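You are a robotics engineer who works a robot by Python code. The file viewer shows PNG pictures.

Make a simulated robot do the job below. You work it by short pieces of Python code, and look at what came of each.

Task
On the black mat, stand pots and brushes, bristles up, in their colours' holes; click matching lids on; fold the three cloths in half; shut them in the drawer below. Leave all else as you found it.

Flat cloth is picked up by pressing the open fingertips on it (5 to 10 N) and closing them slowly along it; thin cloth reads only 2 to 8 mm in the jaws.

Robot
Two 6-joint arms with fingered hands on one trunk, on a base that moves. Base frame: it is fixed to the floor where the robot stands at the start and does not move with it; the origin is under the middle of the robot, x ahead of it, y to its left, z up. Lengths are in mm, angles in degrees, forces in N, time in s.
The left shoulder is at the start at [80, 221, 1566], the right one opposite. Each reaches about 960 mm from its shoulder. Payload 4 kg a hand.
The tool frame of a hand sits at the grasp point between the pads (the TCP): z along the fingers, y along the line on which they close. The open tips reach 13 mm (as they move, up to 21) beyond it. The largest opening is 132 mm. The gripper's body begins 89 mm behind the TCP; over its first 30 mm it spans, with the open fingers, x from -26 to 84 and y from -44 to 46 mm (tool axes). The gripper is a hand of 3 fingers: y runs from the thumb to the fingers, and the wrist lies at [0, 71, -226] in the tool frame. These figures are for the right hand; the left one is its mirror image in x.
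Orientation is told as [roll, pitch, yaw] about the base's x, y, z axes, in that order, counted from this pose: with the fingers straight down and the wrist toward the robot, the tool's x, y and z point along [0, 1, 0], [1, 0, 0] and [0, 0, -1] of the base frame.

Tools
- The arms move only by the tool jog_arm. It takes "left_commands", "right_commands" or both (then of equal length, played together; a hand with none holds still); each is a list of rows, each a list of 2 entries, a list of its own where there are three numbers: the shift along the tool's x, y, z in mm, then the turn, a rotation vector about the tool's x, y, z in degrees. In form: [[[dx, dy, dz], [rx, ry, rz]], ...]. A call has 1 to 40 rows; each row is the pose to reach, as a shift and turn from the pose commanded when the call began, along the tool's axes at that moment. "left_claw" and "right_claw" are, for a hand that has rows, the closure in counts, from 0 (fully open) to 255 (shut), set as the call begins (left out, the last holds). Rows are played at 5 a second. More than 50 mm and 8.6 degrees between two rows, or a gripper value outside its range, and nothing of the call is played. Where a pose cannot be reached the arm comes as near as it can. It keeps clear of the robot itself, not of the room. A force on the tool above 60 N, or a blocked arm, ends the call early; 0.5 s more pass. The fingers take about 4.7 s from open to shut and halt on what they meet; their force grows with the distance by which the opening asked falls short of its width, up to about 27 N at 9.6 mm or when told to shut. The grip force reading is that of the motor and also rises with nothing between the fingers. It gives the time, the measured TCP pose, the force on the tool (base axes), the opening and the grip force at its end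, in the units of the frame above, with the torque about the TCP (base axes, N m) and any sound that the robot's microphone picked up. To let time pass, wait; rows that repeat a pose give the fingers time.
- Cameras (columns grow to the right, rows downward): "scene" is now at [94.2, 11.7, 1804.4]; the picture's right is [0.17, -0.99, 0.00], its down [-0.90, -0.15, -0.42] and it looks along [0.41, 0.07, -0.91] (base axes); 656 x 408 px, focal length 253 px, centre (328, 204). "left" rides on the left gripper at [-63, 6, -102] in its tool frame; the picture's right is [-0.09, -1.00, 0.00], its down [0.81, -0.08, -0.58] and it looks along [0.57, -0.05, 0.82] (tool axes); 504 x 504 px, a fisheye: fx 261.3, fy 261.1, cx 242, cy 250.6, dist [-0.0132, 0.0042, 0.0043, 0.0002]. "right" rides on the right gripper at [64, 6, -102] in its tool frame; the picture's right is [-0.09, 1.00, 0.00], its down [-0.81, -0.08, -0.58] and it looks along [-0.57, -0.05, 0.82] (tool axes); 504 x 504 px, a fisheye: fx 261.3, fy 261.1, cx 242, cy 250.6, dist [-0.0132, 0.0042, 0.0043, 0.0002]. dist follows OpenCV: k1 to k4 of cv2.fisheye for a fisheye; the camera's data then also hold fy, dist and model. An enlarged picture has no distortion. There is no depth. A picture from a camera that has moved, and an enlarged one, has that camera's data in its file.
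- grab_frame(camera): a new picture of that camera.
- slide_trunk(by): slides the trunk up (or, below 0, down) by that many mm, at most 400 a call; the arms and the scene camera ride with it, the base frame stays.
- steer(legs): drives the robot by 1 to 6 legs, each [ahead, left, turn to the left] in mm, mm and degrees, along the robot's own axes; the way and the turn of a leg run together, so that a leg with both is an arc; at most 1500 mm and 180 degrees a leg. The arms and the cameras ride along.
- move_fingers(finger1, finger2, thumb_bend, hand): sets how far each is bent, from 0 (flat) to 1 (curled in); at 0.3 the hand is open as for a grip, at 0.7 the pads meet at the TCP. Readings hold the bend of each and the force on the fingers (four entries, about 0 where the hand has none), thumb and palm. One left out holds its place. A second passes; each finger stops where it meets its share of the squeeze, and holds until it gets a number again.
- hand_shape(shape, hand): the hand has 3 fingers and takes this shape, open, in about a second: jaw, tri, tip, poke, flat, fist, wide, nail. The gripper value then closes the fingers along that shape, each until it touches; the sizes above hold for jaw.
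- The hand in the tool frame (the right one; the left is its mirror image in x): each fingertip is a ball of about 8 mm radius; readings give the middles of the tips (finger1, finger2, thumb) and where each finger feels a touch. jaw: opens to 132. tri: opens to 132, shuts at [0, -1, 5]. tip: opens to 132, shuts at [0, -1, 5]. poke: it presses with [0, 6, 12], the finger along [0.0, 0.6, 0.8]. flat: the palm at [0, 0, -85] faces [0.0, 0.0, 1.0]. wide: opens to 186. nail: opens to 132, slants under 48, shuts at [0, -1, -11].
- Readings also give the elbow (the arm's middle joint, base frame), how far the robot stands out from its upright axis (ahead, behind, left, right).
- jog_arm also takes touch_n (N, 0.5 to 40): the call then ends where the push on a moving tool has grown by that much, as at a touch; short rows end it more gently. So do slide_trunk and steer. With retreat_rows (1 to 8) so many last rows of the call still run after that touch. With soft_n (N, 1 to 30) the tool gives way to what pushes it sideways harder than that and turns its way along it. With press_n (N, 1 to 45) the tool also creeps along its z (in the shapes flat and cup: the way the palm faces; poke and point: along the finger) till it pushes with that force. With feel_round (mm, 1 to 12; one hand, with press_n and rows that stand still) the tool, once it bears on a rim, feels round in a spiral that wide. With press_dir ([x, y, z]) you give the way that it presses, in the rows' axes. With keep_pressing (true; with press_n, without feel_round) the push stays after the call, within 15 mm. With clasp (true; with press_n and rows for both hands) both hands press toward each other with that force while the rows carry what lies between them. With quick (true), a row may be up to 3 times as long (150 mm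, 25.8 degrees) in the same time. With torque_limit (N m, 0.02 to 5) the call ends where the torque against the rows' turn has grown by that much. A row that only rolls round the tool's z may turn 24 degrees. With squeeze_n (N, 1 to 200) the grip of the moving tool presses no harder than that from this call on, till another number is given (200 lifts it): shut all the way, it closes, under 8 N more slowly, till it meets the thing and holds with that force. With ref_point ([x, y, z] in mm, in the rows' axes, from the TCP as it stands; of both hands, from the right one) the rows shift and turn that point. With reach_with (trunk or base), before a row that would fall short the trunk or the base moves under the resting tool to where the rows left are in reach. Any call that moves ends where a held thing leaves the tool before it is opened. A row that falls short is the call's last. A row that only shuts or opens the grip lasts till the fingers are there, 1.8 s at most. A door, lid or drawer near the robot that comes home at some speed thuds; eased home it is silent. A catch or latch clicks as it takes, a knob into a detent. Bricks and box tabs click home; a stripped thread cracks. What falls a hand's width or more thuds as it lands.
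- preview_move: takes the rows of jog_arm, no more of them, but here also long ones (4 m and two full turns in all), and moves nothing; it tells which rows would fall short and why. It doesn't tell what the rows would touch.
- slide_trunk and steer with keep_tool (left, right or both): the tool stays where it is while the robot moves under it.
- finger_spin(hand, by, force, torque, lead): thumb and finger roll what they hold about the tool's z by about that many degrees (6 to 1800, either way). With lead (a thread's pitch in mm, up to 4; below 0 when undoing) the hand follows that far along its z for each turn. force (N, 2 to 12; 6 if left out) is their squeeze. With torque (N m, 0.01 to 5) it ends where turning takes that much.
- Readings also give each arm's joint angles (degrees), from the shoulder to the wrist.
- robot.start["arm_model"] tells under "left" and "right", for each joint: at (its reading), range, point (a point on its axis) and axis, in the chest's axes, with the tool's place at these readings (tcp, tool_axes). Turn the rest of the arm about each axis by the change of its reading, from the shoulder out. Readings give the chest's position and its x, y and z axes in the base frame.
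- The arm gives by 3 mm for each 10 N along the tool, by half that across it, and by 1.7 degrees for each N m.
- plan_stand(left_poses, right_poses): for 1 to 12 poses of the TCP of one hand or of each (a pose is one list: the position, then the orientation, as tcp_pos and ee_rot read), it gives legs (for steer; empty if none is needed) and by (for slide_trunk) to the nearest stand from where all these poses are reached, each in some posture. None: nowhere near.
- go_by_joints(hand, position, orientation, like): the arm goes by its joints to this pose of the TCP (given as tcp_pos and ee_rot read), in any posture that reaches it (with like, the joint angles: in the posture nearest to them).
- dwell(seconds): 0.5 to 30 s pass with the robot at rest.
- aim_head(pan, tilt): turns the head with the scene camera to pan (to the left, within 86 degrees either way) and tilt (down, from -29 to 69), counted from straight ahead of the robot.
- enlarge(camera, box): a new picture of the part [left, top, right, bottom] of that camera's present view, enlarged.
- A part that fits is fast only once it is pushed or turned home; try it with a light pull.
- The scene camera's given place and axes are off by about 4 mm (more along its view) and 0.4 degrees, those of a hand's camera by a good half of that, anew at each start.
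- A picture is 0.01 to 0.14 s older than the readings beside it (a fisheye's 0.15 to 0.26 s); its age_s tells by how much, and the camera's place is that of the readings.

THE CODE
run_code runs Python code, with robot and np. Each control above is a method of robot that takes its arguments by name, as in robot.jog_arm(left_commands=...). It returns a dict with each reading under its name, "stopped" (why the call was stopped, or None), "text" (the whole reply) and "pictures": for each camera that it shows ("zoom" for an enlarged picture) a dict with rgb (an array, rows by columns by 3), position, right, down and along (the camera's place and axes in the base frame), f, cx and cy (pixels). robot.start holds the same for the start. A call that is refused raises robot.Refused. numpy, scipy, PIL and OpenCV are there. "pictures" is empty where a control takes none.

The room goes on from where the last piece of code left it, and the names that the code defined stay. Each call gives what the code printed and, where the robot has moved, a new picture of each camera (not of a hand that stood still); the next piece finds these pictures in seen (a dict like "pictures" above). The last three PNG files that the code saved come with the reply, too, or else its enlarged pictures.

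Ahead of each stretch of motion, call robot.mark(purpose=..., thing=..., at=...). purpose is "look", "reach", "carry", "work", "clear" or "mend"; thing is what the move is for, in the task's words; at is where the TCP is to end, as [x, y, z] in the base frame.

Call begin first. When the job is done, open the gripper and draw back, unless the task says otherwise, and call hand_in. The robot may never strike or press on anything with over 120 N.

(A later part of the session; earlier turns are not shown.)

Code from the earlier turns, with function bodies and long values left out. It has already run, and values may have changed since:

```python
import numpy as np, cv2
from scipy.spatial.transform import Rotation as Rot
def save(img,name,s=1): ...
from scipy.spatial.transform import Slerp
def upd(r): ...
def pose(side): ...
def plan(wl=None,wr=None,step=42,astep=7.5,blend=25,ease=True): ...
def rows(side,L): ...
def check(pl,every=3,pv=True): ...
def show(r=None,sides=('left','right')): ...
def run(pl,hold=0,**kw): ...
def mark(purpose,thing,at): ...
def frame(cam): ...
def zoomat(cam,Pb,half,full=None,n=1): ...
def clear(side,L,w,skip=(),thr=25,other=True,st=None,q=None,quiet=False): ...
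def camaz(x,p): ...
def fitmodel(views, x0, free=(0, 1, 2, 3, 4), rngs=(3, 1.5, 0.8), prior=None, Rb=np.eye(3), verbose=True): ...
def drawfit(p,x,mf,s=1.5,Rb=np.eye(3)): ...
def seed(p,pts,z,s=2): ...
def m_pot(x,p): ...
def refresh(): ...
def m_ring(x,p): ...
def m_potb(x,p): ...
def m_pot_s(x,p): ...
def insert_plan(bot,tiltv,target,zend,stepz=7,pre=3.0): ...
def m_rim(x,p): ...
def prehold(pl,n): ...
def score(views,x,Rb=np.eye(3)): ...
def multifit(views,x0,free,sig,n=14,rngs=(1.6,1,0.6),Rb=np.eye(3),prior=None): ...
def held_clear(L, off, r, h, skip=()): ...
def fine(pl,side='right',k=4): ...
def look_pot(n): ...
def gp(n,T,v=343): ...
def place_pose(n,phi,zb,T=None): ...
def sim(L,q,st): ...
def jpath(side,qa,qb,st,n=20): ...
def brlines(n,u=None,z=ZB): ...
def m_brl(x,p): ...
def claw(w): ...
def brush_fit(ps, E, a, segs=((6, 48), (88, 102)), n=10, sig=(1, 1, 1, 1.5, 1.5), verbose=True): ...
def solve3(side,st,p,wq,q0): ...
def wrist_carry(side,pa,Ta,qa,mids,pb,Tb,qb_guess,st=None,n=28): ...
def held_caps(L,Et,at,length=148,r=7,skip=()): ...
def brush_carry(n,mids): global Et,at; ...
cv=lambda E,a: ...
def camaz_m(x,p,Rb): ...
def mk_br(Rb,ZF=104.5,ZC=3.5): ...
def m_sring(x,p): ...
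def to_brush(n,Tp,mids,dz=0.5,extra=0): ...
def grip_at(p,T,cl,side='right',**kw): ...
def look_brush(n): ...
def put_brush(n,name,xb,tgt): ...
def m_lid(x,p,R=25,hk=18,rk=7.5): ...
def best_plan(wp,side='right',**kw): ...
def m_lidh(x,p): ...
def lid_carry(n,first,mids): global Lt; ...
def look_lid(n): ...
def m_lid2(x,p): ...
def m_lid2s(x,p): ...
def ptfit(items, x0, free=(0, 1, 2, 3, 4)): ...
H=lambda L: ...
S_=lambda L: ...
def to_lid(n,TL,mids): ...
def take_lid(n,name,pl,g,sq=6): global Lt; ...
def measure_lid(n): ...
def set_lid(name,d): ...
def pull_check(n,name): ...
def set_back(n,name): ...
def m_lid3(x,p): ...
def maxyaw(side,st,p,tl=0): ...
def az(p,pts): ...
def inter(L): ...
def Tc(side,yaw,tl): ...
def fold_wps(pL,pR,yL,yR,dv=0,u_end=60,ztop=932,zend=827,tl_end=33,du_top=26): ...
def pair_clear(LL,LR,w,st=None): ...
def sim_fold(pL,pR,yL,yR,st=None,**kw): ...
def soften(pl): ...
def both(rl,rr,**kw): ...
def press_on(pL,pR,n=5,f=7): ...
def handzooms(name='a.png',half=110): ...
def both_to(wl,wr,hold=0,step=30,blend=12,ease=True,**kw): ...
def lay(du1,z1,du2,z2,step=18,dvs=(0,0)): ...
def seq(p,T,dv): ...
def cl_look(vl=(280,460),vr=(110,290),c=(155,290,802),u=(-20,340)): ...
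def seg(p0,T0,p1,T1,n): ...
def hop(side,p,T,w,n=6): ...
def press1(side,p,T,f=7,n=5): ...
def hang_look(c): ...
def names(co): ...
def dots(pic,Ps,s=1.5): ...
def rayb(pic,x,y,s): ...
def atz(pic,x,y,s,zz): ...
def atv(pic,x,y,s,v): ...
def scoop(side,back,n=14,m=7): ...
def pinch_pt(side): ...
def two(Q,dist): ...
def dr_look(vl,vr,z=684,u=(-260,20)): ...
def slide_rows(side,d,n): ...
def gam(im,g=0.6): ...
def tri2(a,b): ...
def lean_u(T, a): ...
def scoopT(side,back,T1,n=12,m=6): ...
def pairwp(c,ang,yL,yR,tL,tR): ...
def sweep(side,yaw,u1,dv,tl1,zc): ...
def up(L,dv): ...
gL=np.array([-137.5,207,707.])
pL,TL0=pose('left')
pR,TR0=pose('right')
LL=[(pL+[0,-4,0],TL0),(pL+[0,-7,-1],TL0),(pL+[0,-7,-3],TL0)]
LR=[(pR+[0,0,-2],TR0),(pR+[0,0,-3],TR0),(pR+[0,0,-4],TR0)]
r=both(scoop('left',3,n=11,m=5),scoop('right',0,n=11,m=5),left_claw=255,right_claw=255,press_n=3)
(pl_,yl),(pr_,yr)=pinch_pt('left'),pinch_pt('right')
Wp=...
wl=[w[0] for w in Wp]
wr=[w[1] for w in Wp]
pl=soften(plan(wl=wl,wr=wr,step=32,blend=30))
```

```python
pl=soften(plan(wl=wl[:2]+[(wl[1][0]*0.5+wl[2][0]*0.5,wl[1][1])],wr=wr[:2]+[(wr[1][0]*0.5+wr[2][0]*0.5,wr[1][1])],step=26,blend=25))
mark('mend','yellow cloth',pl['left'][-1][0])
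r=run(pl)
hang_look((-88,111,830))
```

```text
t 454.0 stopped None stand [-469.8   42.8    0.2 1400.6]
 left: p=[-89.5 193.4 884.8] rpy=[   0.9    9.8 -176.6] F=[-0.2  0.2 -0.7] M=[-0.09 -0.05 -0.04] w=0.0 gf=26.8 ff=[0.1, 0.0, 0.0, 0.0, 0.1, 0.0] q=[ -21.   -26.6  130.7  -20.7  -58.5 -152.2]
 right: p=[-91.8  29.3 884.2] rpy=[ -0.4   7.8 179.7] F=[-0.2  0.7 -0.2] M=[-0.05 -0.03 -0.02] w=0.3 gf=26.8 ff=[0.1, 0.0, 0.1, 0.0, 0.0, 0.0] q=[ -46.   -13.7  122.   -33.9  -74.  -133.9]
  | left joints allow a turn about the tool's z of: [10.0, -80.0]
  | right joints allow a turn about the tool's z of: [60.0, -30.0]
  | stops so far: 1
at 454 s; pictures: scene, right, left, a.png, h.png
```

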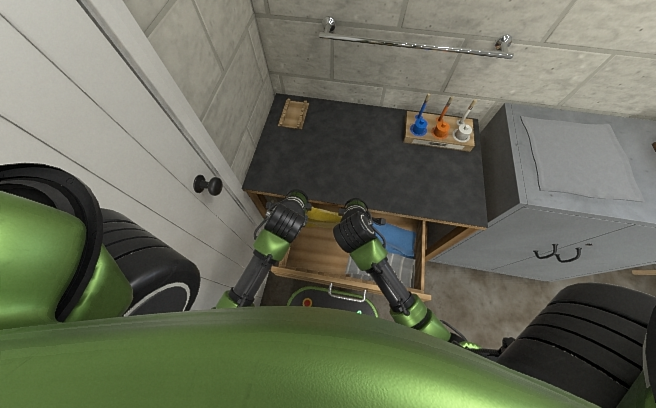

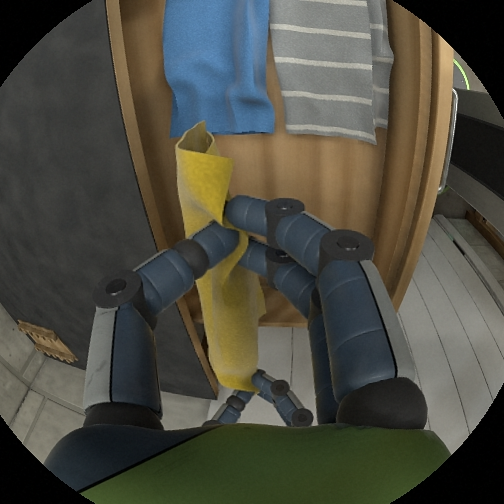

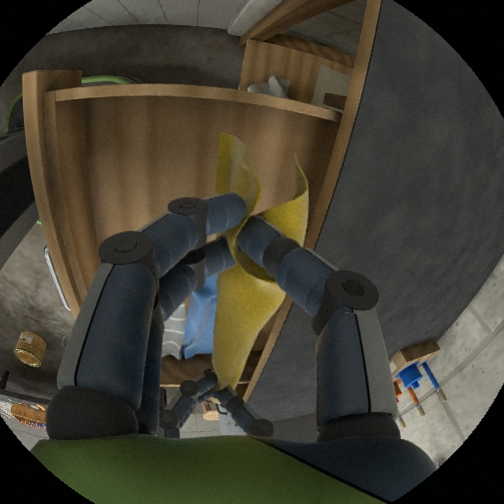

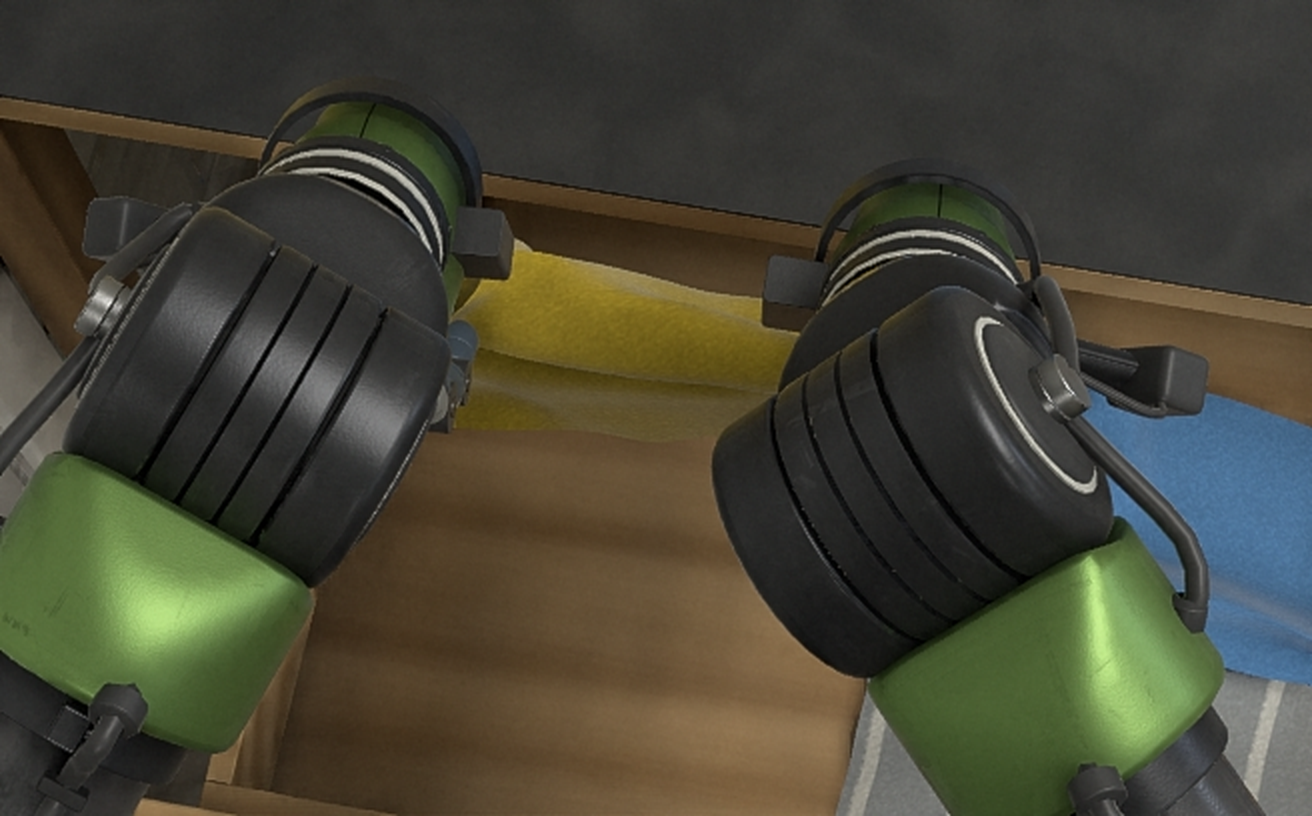

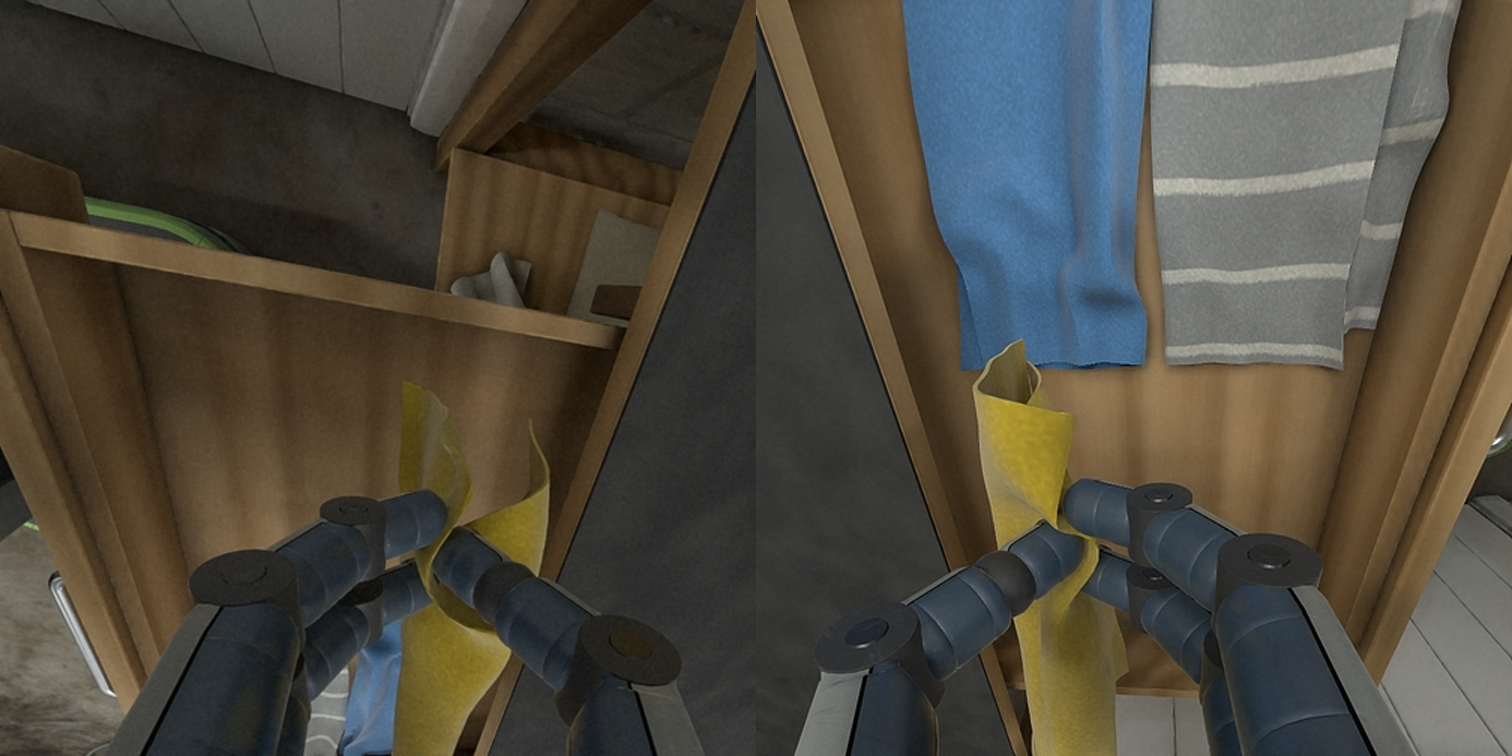

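```python
Wp=[pairwp((-62,108,932),0,176,182,10,10),pairwp((40,100,952),0,175,183,12,12),pairwp((232,95,944),0,174,184,16,16)]
wl=[w[0] for w in Wp]; wr=[w[1] for w in Wp]
pl=soften(plan(wl=wl,wr=wr,step=32,blend=30))
Wp2=[pairwp((222,95,926),0,174,184,17,17),pairwp((180,95,888),0,174,184,18,18),pairwp((130,95,850),0,174,184,18,18),pairwp((84,95,826),0,174,184,16,16)]
clear('left',pl['left']+[w[0] for w in Wp2],0,thr=40,other=False,skip=('mat',)); clear('right',pl['right']+[w[1] for w in Wp2],0,thr=40,other=False,skip=('mat',))
mark('mend','yellow cloth',Wp2[-1][0][0])
r=run(pl,hold=1)
pl=soften(plan(wl=[w[0] for w in Wp2],wr=[w[1] for w in Wp2],step=20,blend=20))
r=run(pl)
cl_look(vl=(100,260),vr=(-70,100),c=(140,95,802),u=(20,260))
```

```text
left n=18 ikerr=0.0 qmin=[ -20.  -25.   89.  -23.  -70. -161.] qmax=[ -11.   21.  134.  -15.  -45. -149.] dq=8 {}
 right n=18 ikerr=0.0 qmin=[ -45.  -12.   84.  -33.  -76. -160.] qmax=[ -21.   24.  125.  -18.  -46. -137.] dq=7 {}
t 458.5 stopped None stand [-466.6   42.8    0.2 1400.6]
 left: p=[230.1 175.4 948.1] rpy=[   1.5   15.9 -174.1] F=[-0.   0.8 -0.4] M=[-0.11 -0.01 -0.06] w=0.0 gf=27.7 ff=[0.0, 0.0, 0.1, 0.0, 0.0, 0.0] q=[ -11.5   20.2   90.5  -15.6  -56.6 -160.7]
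 right: p=[227.   15.  948.2] rpy=[   1.2   15.9 -175.8] F=[-0.1  0.2  0.4] M=[-0.04  0.03 -0.02] w=0.7 gf=27.2 ff=[0.0, 0.0, 0.1, 0.1, 0.1, 0.0] q=[ -20.9   23.3   85.9  -18.2  -55.8 -160.6]
  | left joints allow a turn about the tool's z of: [0.0, -110.0]
  | right joints allow a turn about the tool's z of: [120.0, 0.0]
  | stops so far: 1
t 461.5 stopped None stand [-468.3   42.8    0.2 1400.6]
 left: p=[ 81.7 175.5 829.6] rpy=[   1.7   16.1 -173.5] F=[ 0.6  1.3 -0.6] M=[-0.19  0.06 -0.07] w=0.0 gf=26.9 ff=[0.0, 0.0, 0.1, 0.0, 0.1, 0.0] q=[ -16.1   -4.1  101.   -24.4  -45.2 -148.5]
 right: p=[ 80.1  12.7 828.2] rpy=[   1.2   16.3 -175.8] F=[ 0.5 -0.1  0.6] M=[0.04 0.09 0.02] w=0.7 gf=26.5 ff=[0.1, 0.1, 0.0, 0.1, 0.0, 0.1] q=[ -28.5    0.4   95.9  -29.8  -46.8 -145. ]
  | left joints allow a turn about the tool's z of: [10.0, -120.0]
  | right joints allow a turn about the tool's z of: [120.0, -10.0]
  | stops so far: 1
at 461 s; pictures: scene, right, left, a.png, h.png
```

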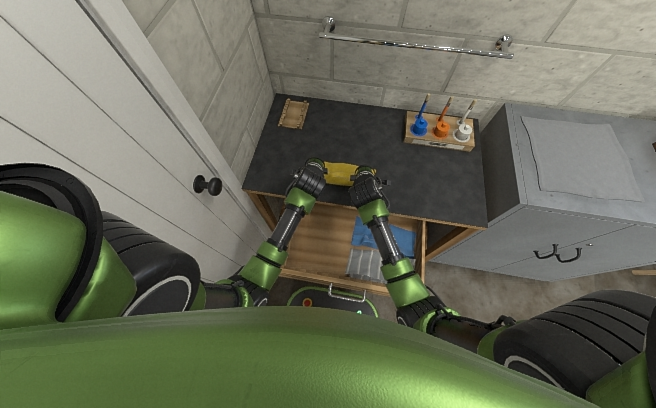

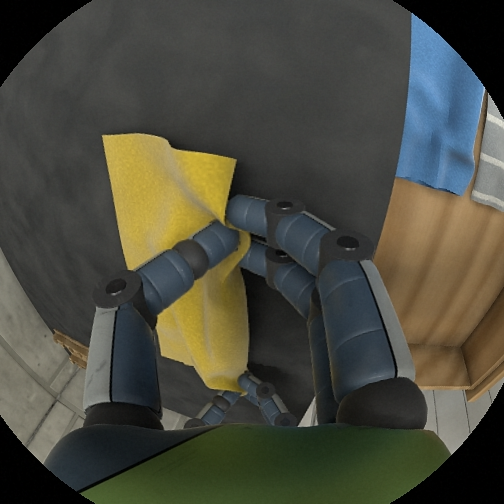

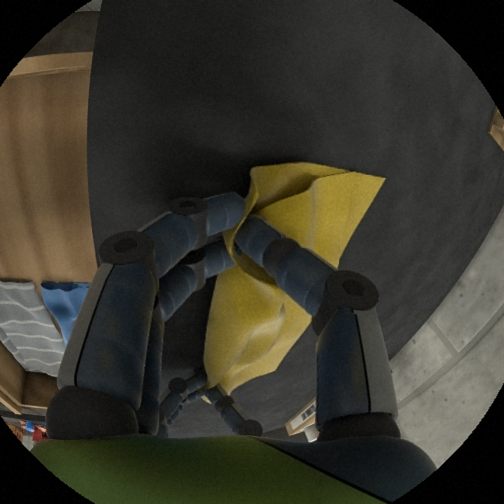

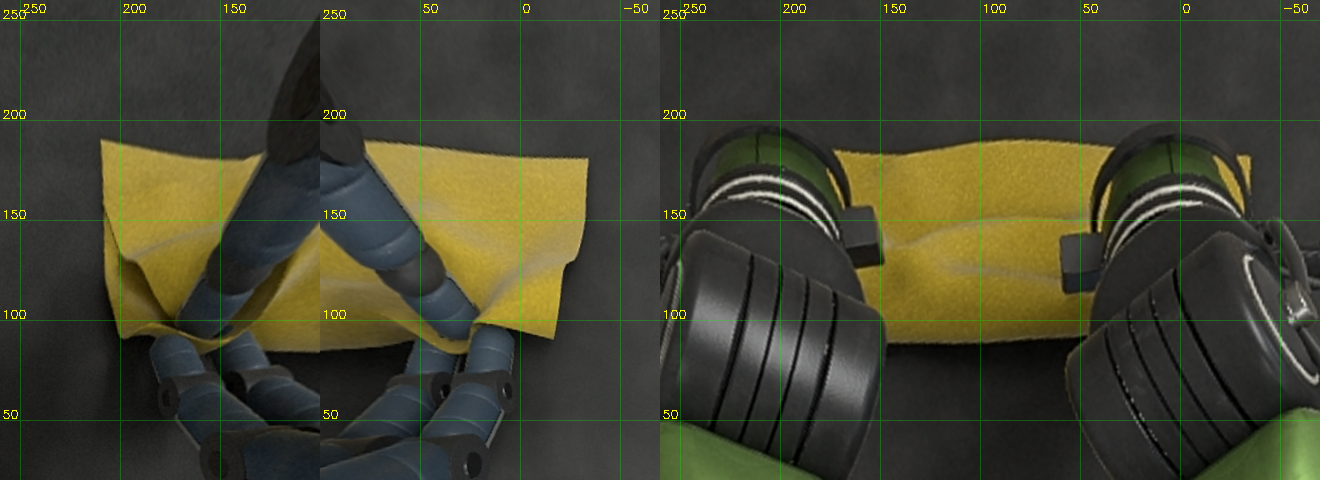

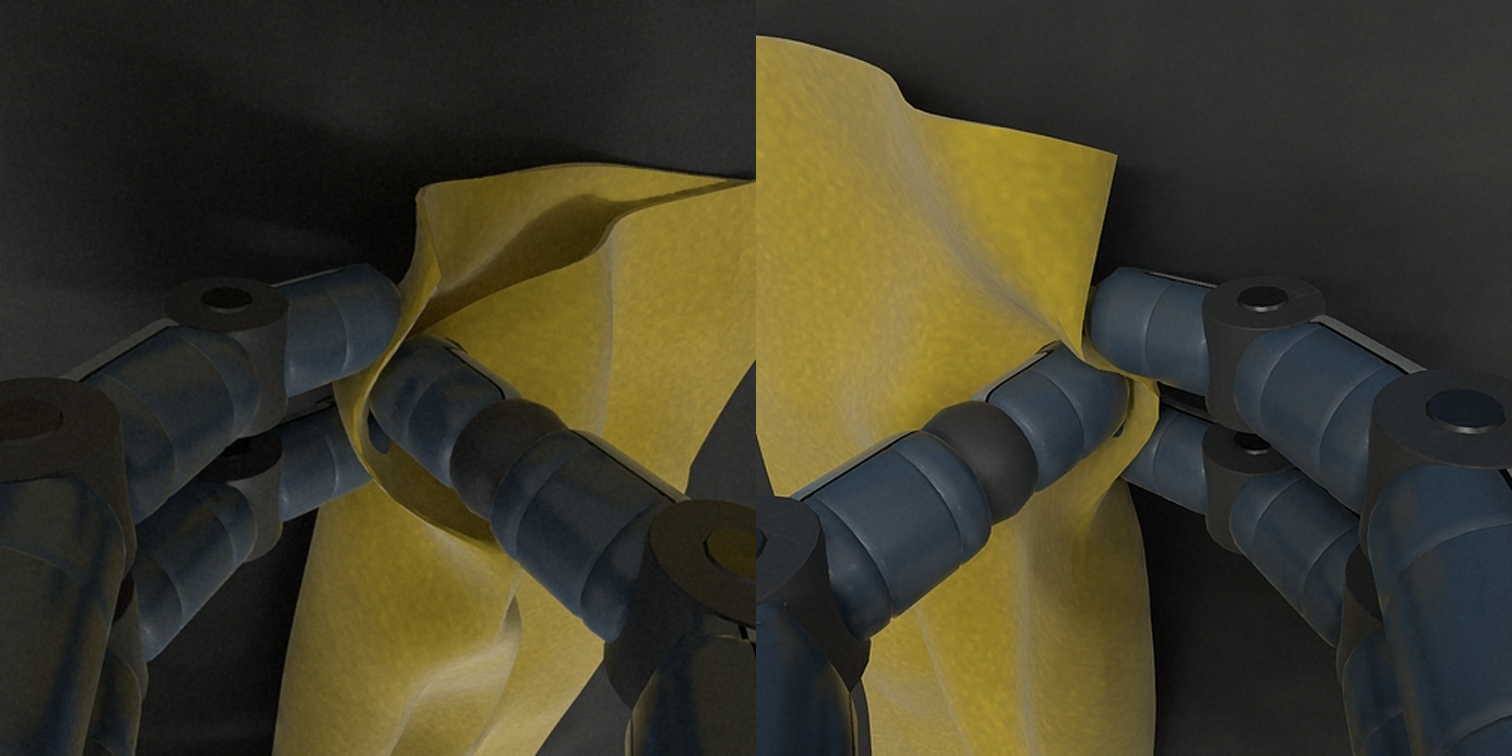

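```python
F=frame('left'); z=zoomat('left',(160,185,803),60,F,1); save(z['rgb'],'a.png',2)
F2=frame('right'); z2=zoomat('right',(150,0,803),65,F2,1); save(z2['rgb'],'b.png',2)
Fs=frame('scene'); zs=zoomat('scene',(150,95,803),42,Fs,1); save(zs['rgb'],'c.png',2)
```

```text
at 461 s; pictures: a.png, b.png, c.png
```

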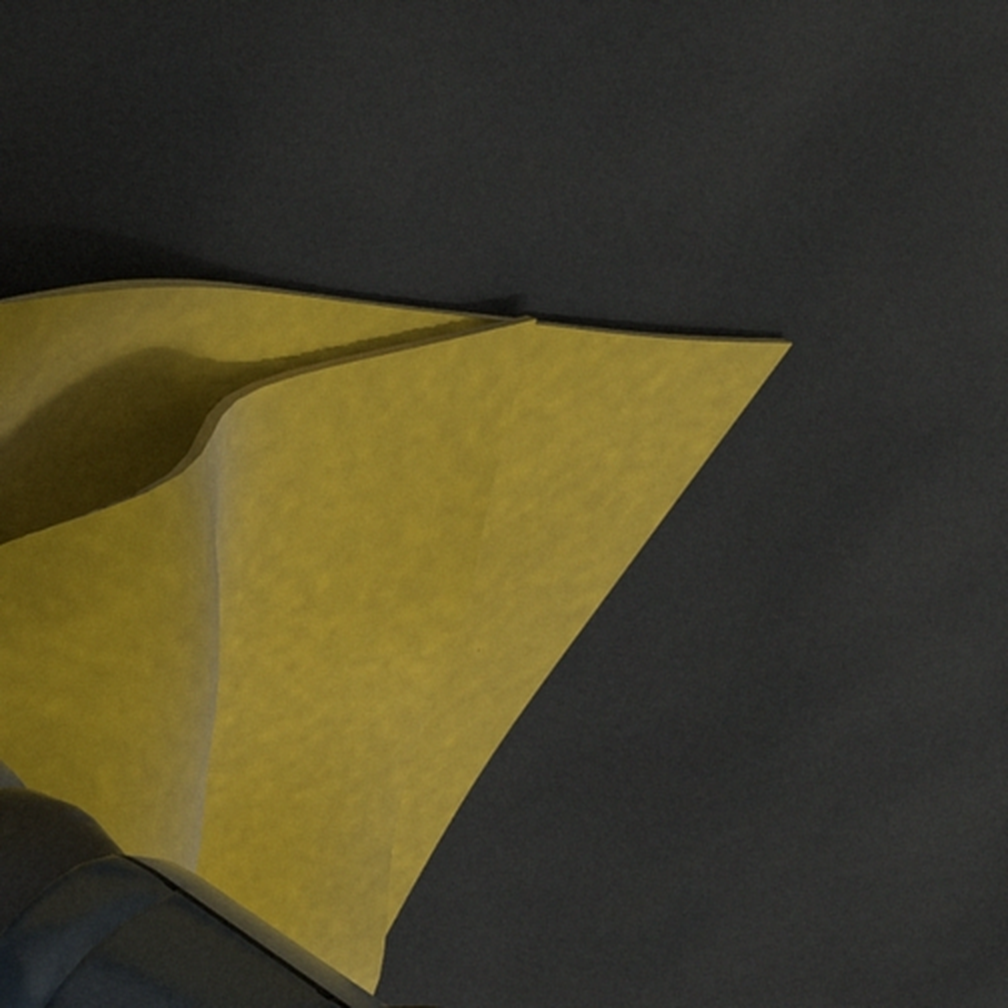

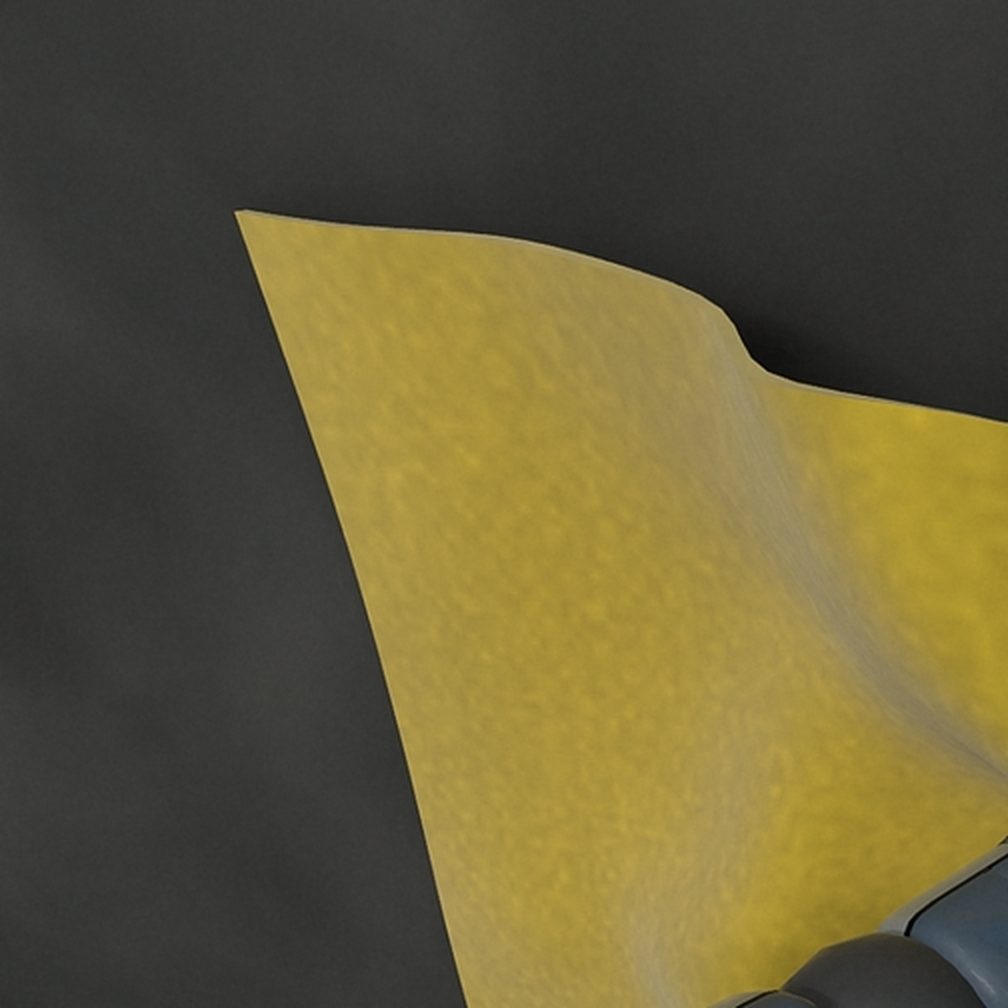

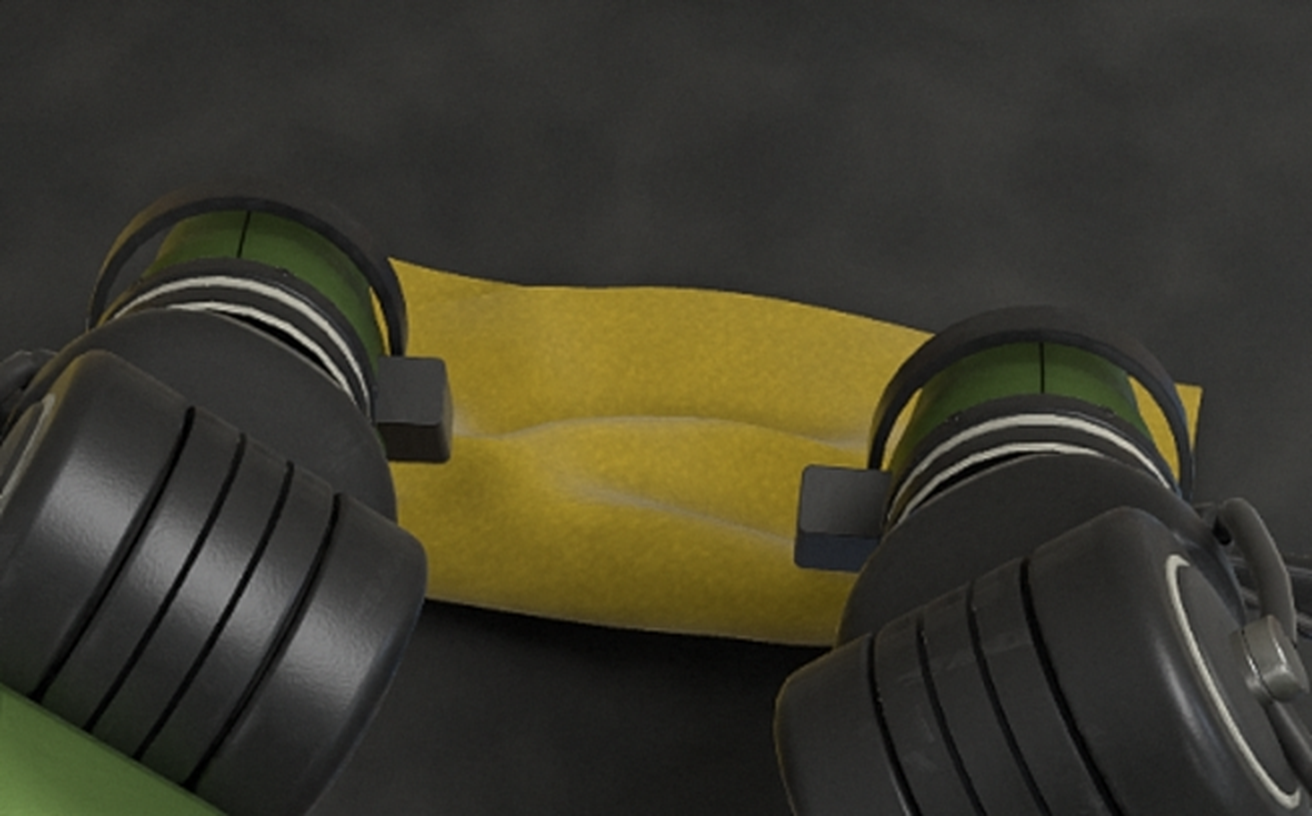

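```python
p0,T0=pose('left'); T1=Tc('left',172,-11); th=np.array([0,-29,3.5])
tg=np.array([146,190,823.])-T1@th
sl=Slerp([0,1],Rot.from_matrix([T0,T1]))
L=[(p0+[-2,0,-1],T0),(p0+[-6,0,-2],sl(0.1).as_matrix()),(p0+[-11,0,-2],sl(0.25).as_matrix()),(p0+[-17,0,-1],sl(0.4).as_matrix()),(p0+[-22,1,4],sl(0.55).as_matrix()),(p0+[-18,3,17],sl(0.7).as_matrix()),(p0+[0,6,25],sl(0.85).as_matrix()),(tg+[-16,-2,20],T1),(tg+[-3,0,11],T1),(tg+[0,0,2],T1),(tg,T1)]
clear('left',L,40,thr=40,skip=('mat',))
mark('mend','yellow cloth',tg)
r=upd(robot.jog_arm(left_commands=rows('left',L),left_claw=claw(40))); show(r)
p,T=pose('left'); print([ (p+T@np.array(f)).round(1) for f in r['left_fingertips']])
cl_look(vl=(100,260),vr=(-70,100),c=(140,95,802),u=(20,260))
```

```text
left n=11 ikerr=0.0 qmin=[ -16.   -4.   81.  -24.  -75. -162.] qmax=[ -10.   17.  101.  -10.  -45. -148.] dq=8 {'other': (31.4, 'wrist', 1)}
t 464.0 stopped None stand [-467.6   42.6    0.2 1400.6]
 left: p=[118.8 185.8 832.1] rpy=[  -1.5  -11.2 -172. ] F=[0.8 0.  1. ] M=[-0.01  0.15  0.04] w=40.9 gf=0.0 ff=[0.0, 0.0, 0.1, 0.0, 0.0, 0.0] q=[ -10.6   17.3   81.4  -10.4  -71.6 -161.5]
 right: p=[ 80.1  12.6 828. ] rpy=[   1.2   16.3 -175.8] F=[ 0.7 -0.2  0.5] M=[0.03 0.12 0.02] w=0.7 gf=26.6 ff=[0.0, 0.1, 0.0, 0.0, 0.1, 0.1] q=[ -28.6    0.3   96.   -29.8  -46.8 -145. ]
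  | left joints allow a turn about the tool's z of: [10.0, -100.0]
  | stops so far: 1
[array([ 89.4, 194.5, 832.3]), array([ 92.4, 170.7, 833.1]), array([146.1, 189.8, 822.1])]
at 464 s; pictures: scene, left, a.png, h.png
```

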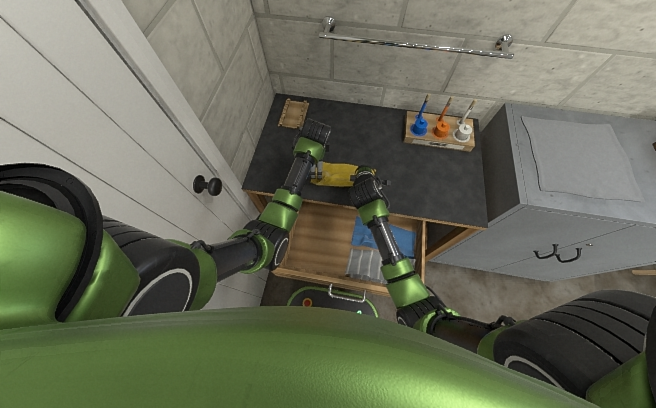

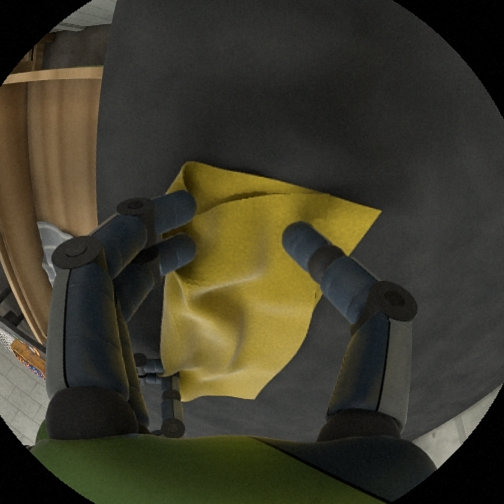

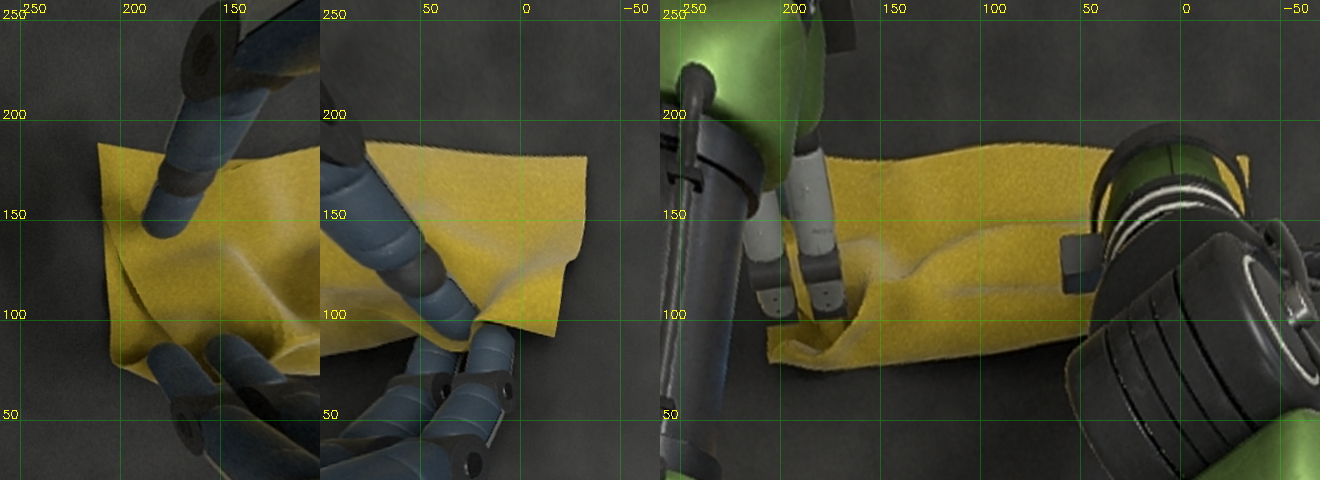

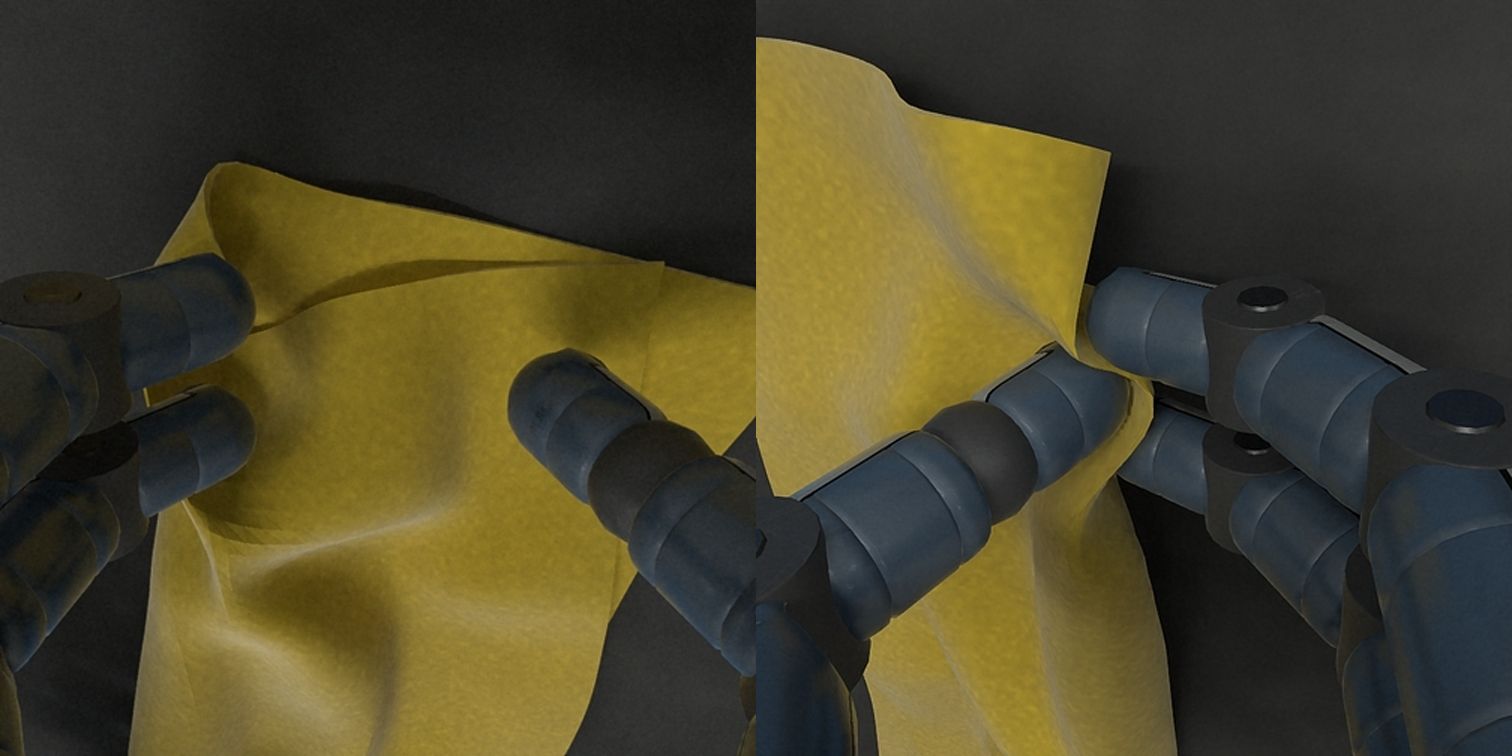

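```python
p0,T0=pose('left')
mark('mend','yellow cloth',p0+[41,3,-11])
L=[(p0+[-1,0,-5],T0),(p0+[-1,0,-9],T0),(p0+[-1,0,-9.5],T0)]
r=upd(robot.jog_arm(left_commands=rows('left',L))); show(r,('left',))
p1,T1=pose('left')
L=[(p1+[0,0,-1],T1),(p1+[0,0,-1],T1)]+[(p1+[42*t,3*t,-1],T1) for t in [0.07,0.18,0.32,0.47,0.62,0.77,0.9,1.0]]
r=upd(robot.jog_arm(left_commands=rows('left',L),press_n=3,press_dir=(T1.T@np.array([0,0,-1.])).tolist())); show(r)
p,T=pose('left'); print([ (p+T@np.array(f)).round(1) for f in r['left_fingertips']])
cl_look(vl=(100,260),vr=(-70,100),c=(140,95,802),u=(20,260))
```

```text
t 464.9 stopped None stand [-467.5   42.7    0.2 1400.6]
 left: p=[117.6 186.4 822.3] rpy=[  -1.5  -11.1 -172. ] F=[0.8 0.  0.8] M=[-0.02  0.15  0.02] w=40.9 gf=0.0 ff=[0.1, 0.1, 0.1, 0.0, 0.0, 0.1] q=[ -10.6   17.    80.2  -10.5  -70.1 -161.2]
  | left joints allow a turn about the tool's z of: [10.0, -110.0]
  | stops so far: 1
t 467.3 stopped None stand [-467.6   42.5    0.2 1400.6]
 left: p=[159.4 188.9 821. ] rpy=[  -1.5  -11.1 -172. ] F=[-0.7 -0.9  2.8] M=[ 0.01  0.08 -0.01] w=40.6 gf=0.0 ff=[0.1, 0.0, 0.1, 0.1, 0.0, 0.0] q=[  -9.5   24.    69.7  -10.2  -66.3 -161.7]
 right: p=[ 80.2  12.6 828. ] rpy=[   1.2   16.3 -175.8] F=[ 0.4 -0.2  0.6] M=[0.05 0.08 0.03] w=0.7 gf=27.0 ff=[0.1, 0.0, 0.0, 0.1, 0.1, 0.1] q=[ -28.6    0.3   96.   -29.8  -46.8 -145. ]
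  | left joints allow a turn about the tool's z of: [0.0, -90.0]
  | stops so far: 1
[array([130. , 197.5, 821.1]), array([133. , 173.8, 822. ]), array([188.3, 193. , 811.4])]
at 467 s; pictures: scene, left, a.png, h.png
```

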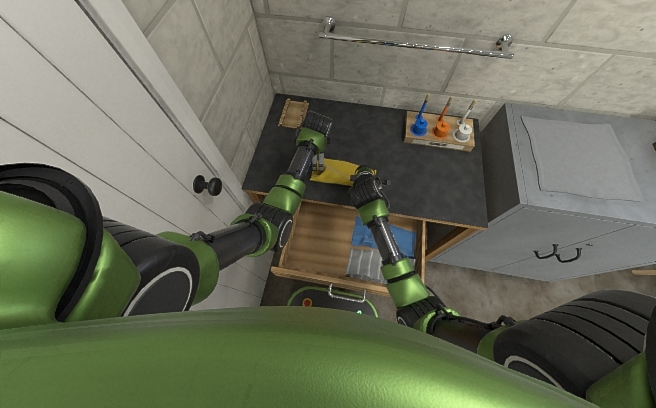

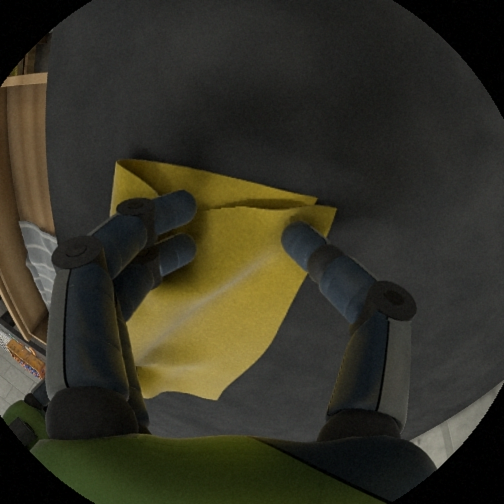

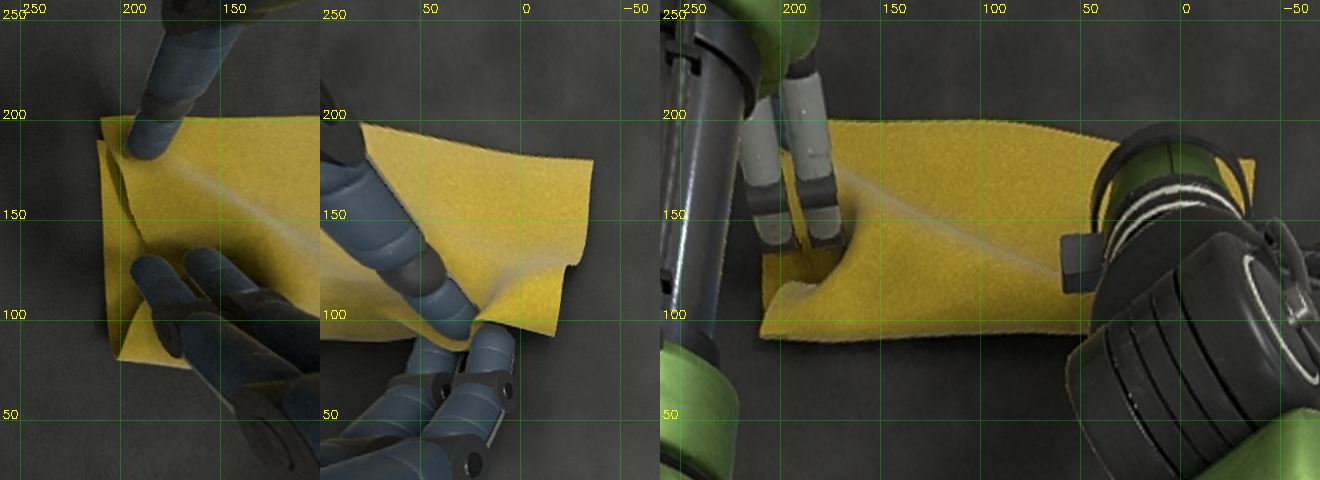

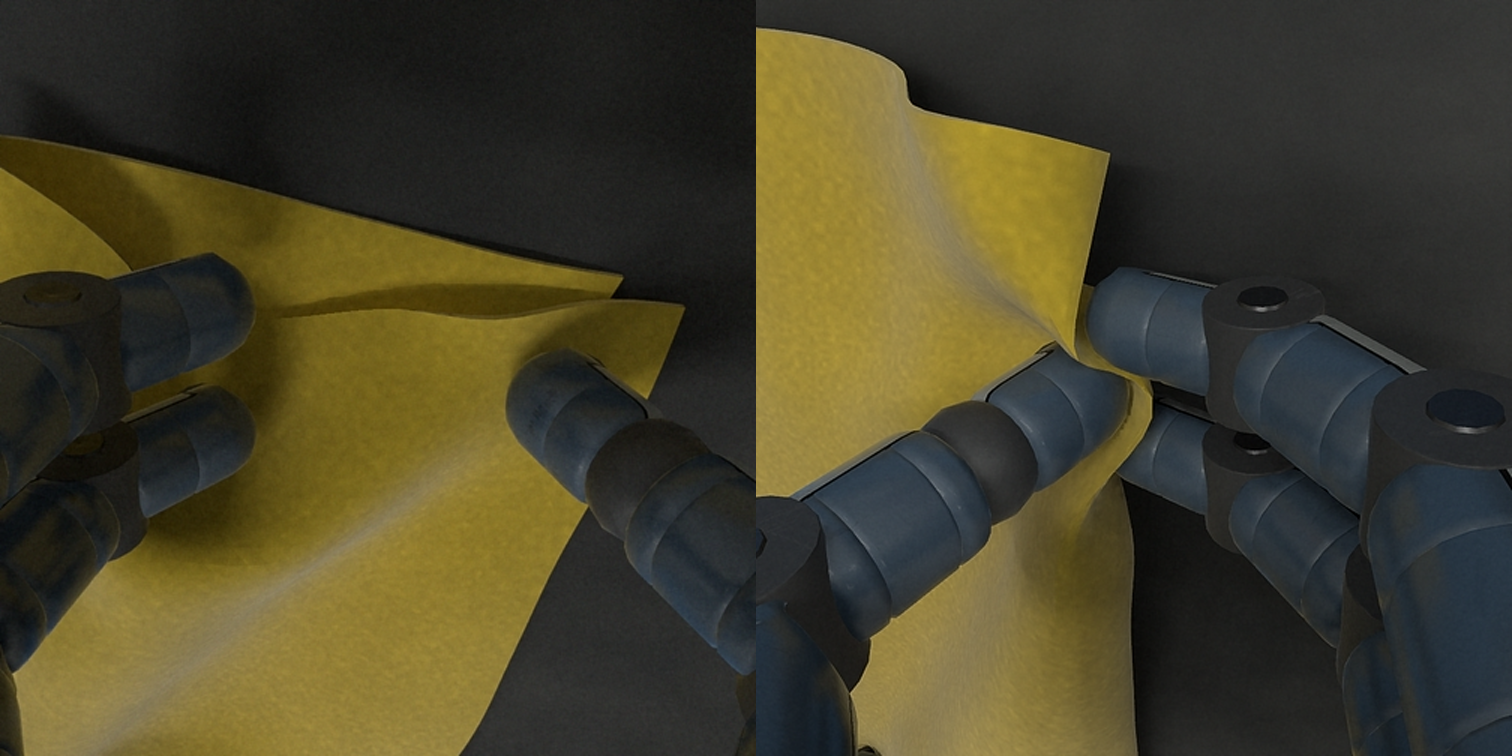

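```python
p0,T0=pose('left'); T1=Tc('left',176,3)
tg=np.array([91,181,819.])
mark('reach','yellow cloth',tg)
pl=soften(plan(wl=[(p0+[-1,0,18],T0),(p0+[-25,-3,30],Tc('left',174,-6)),(tg+[2,0,32],T1),(tg,T1)],step=20,blend=9))
clear('left',pl['left'],28,skip=('mat',),thr=40)
r=run(pl,left_claw=claw(28))
p,T=pose('left'); print([ (p+T@np.array(f)).round(1) for f in r['left_fingertips']])
cl_look(vl=(100,260),vr=(-70,100),c=(140,95,802),u=(20,260))
```

```text
left n=8 ikerr=0.0 qmin=[ -12.    4.   71.  -13.  -69. -163.] qmax=[  -9.   24.   97.  -10.  -57. -161.] dq=8 {}
t 469.3 stopped None stand [-468.1   42.7    0.2 1400.6]
 left: p=[ 91.5 180.9 818.5] rpy=[  -0.1    3.  -175.8] F=[-0.1  0.   0. ] M=[-0.   -0.01  0.01] w=26.7 gf=0.1 ff=[0.1, 0.1, 0.1, 0.0, 0.0, 0.0] q=[ -13.     4.2   94.   -13.7  -57.2 -160. ]
  | left joints allow a turn about the tool's z of: [0.0, -110.0]
  | stops so far: 1
[array([ 70.6, 191.4, 812.5]), array([ 70.8, 166.8, 812.8]), array([114.8, 182.7, 815. ])]
at 469 s; pictures: scene, left, a.png, h.png
```

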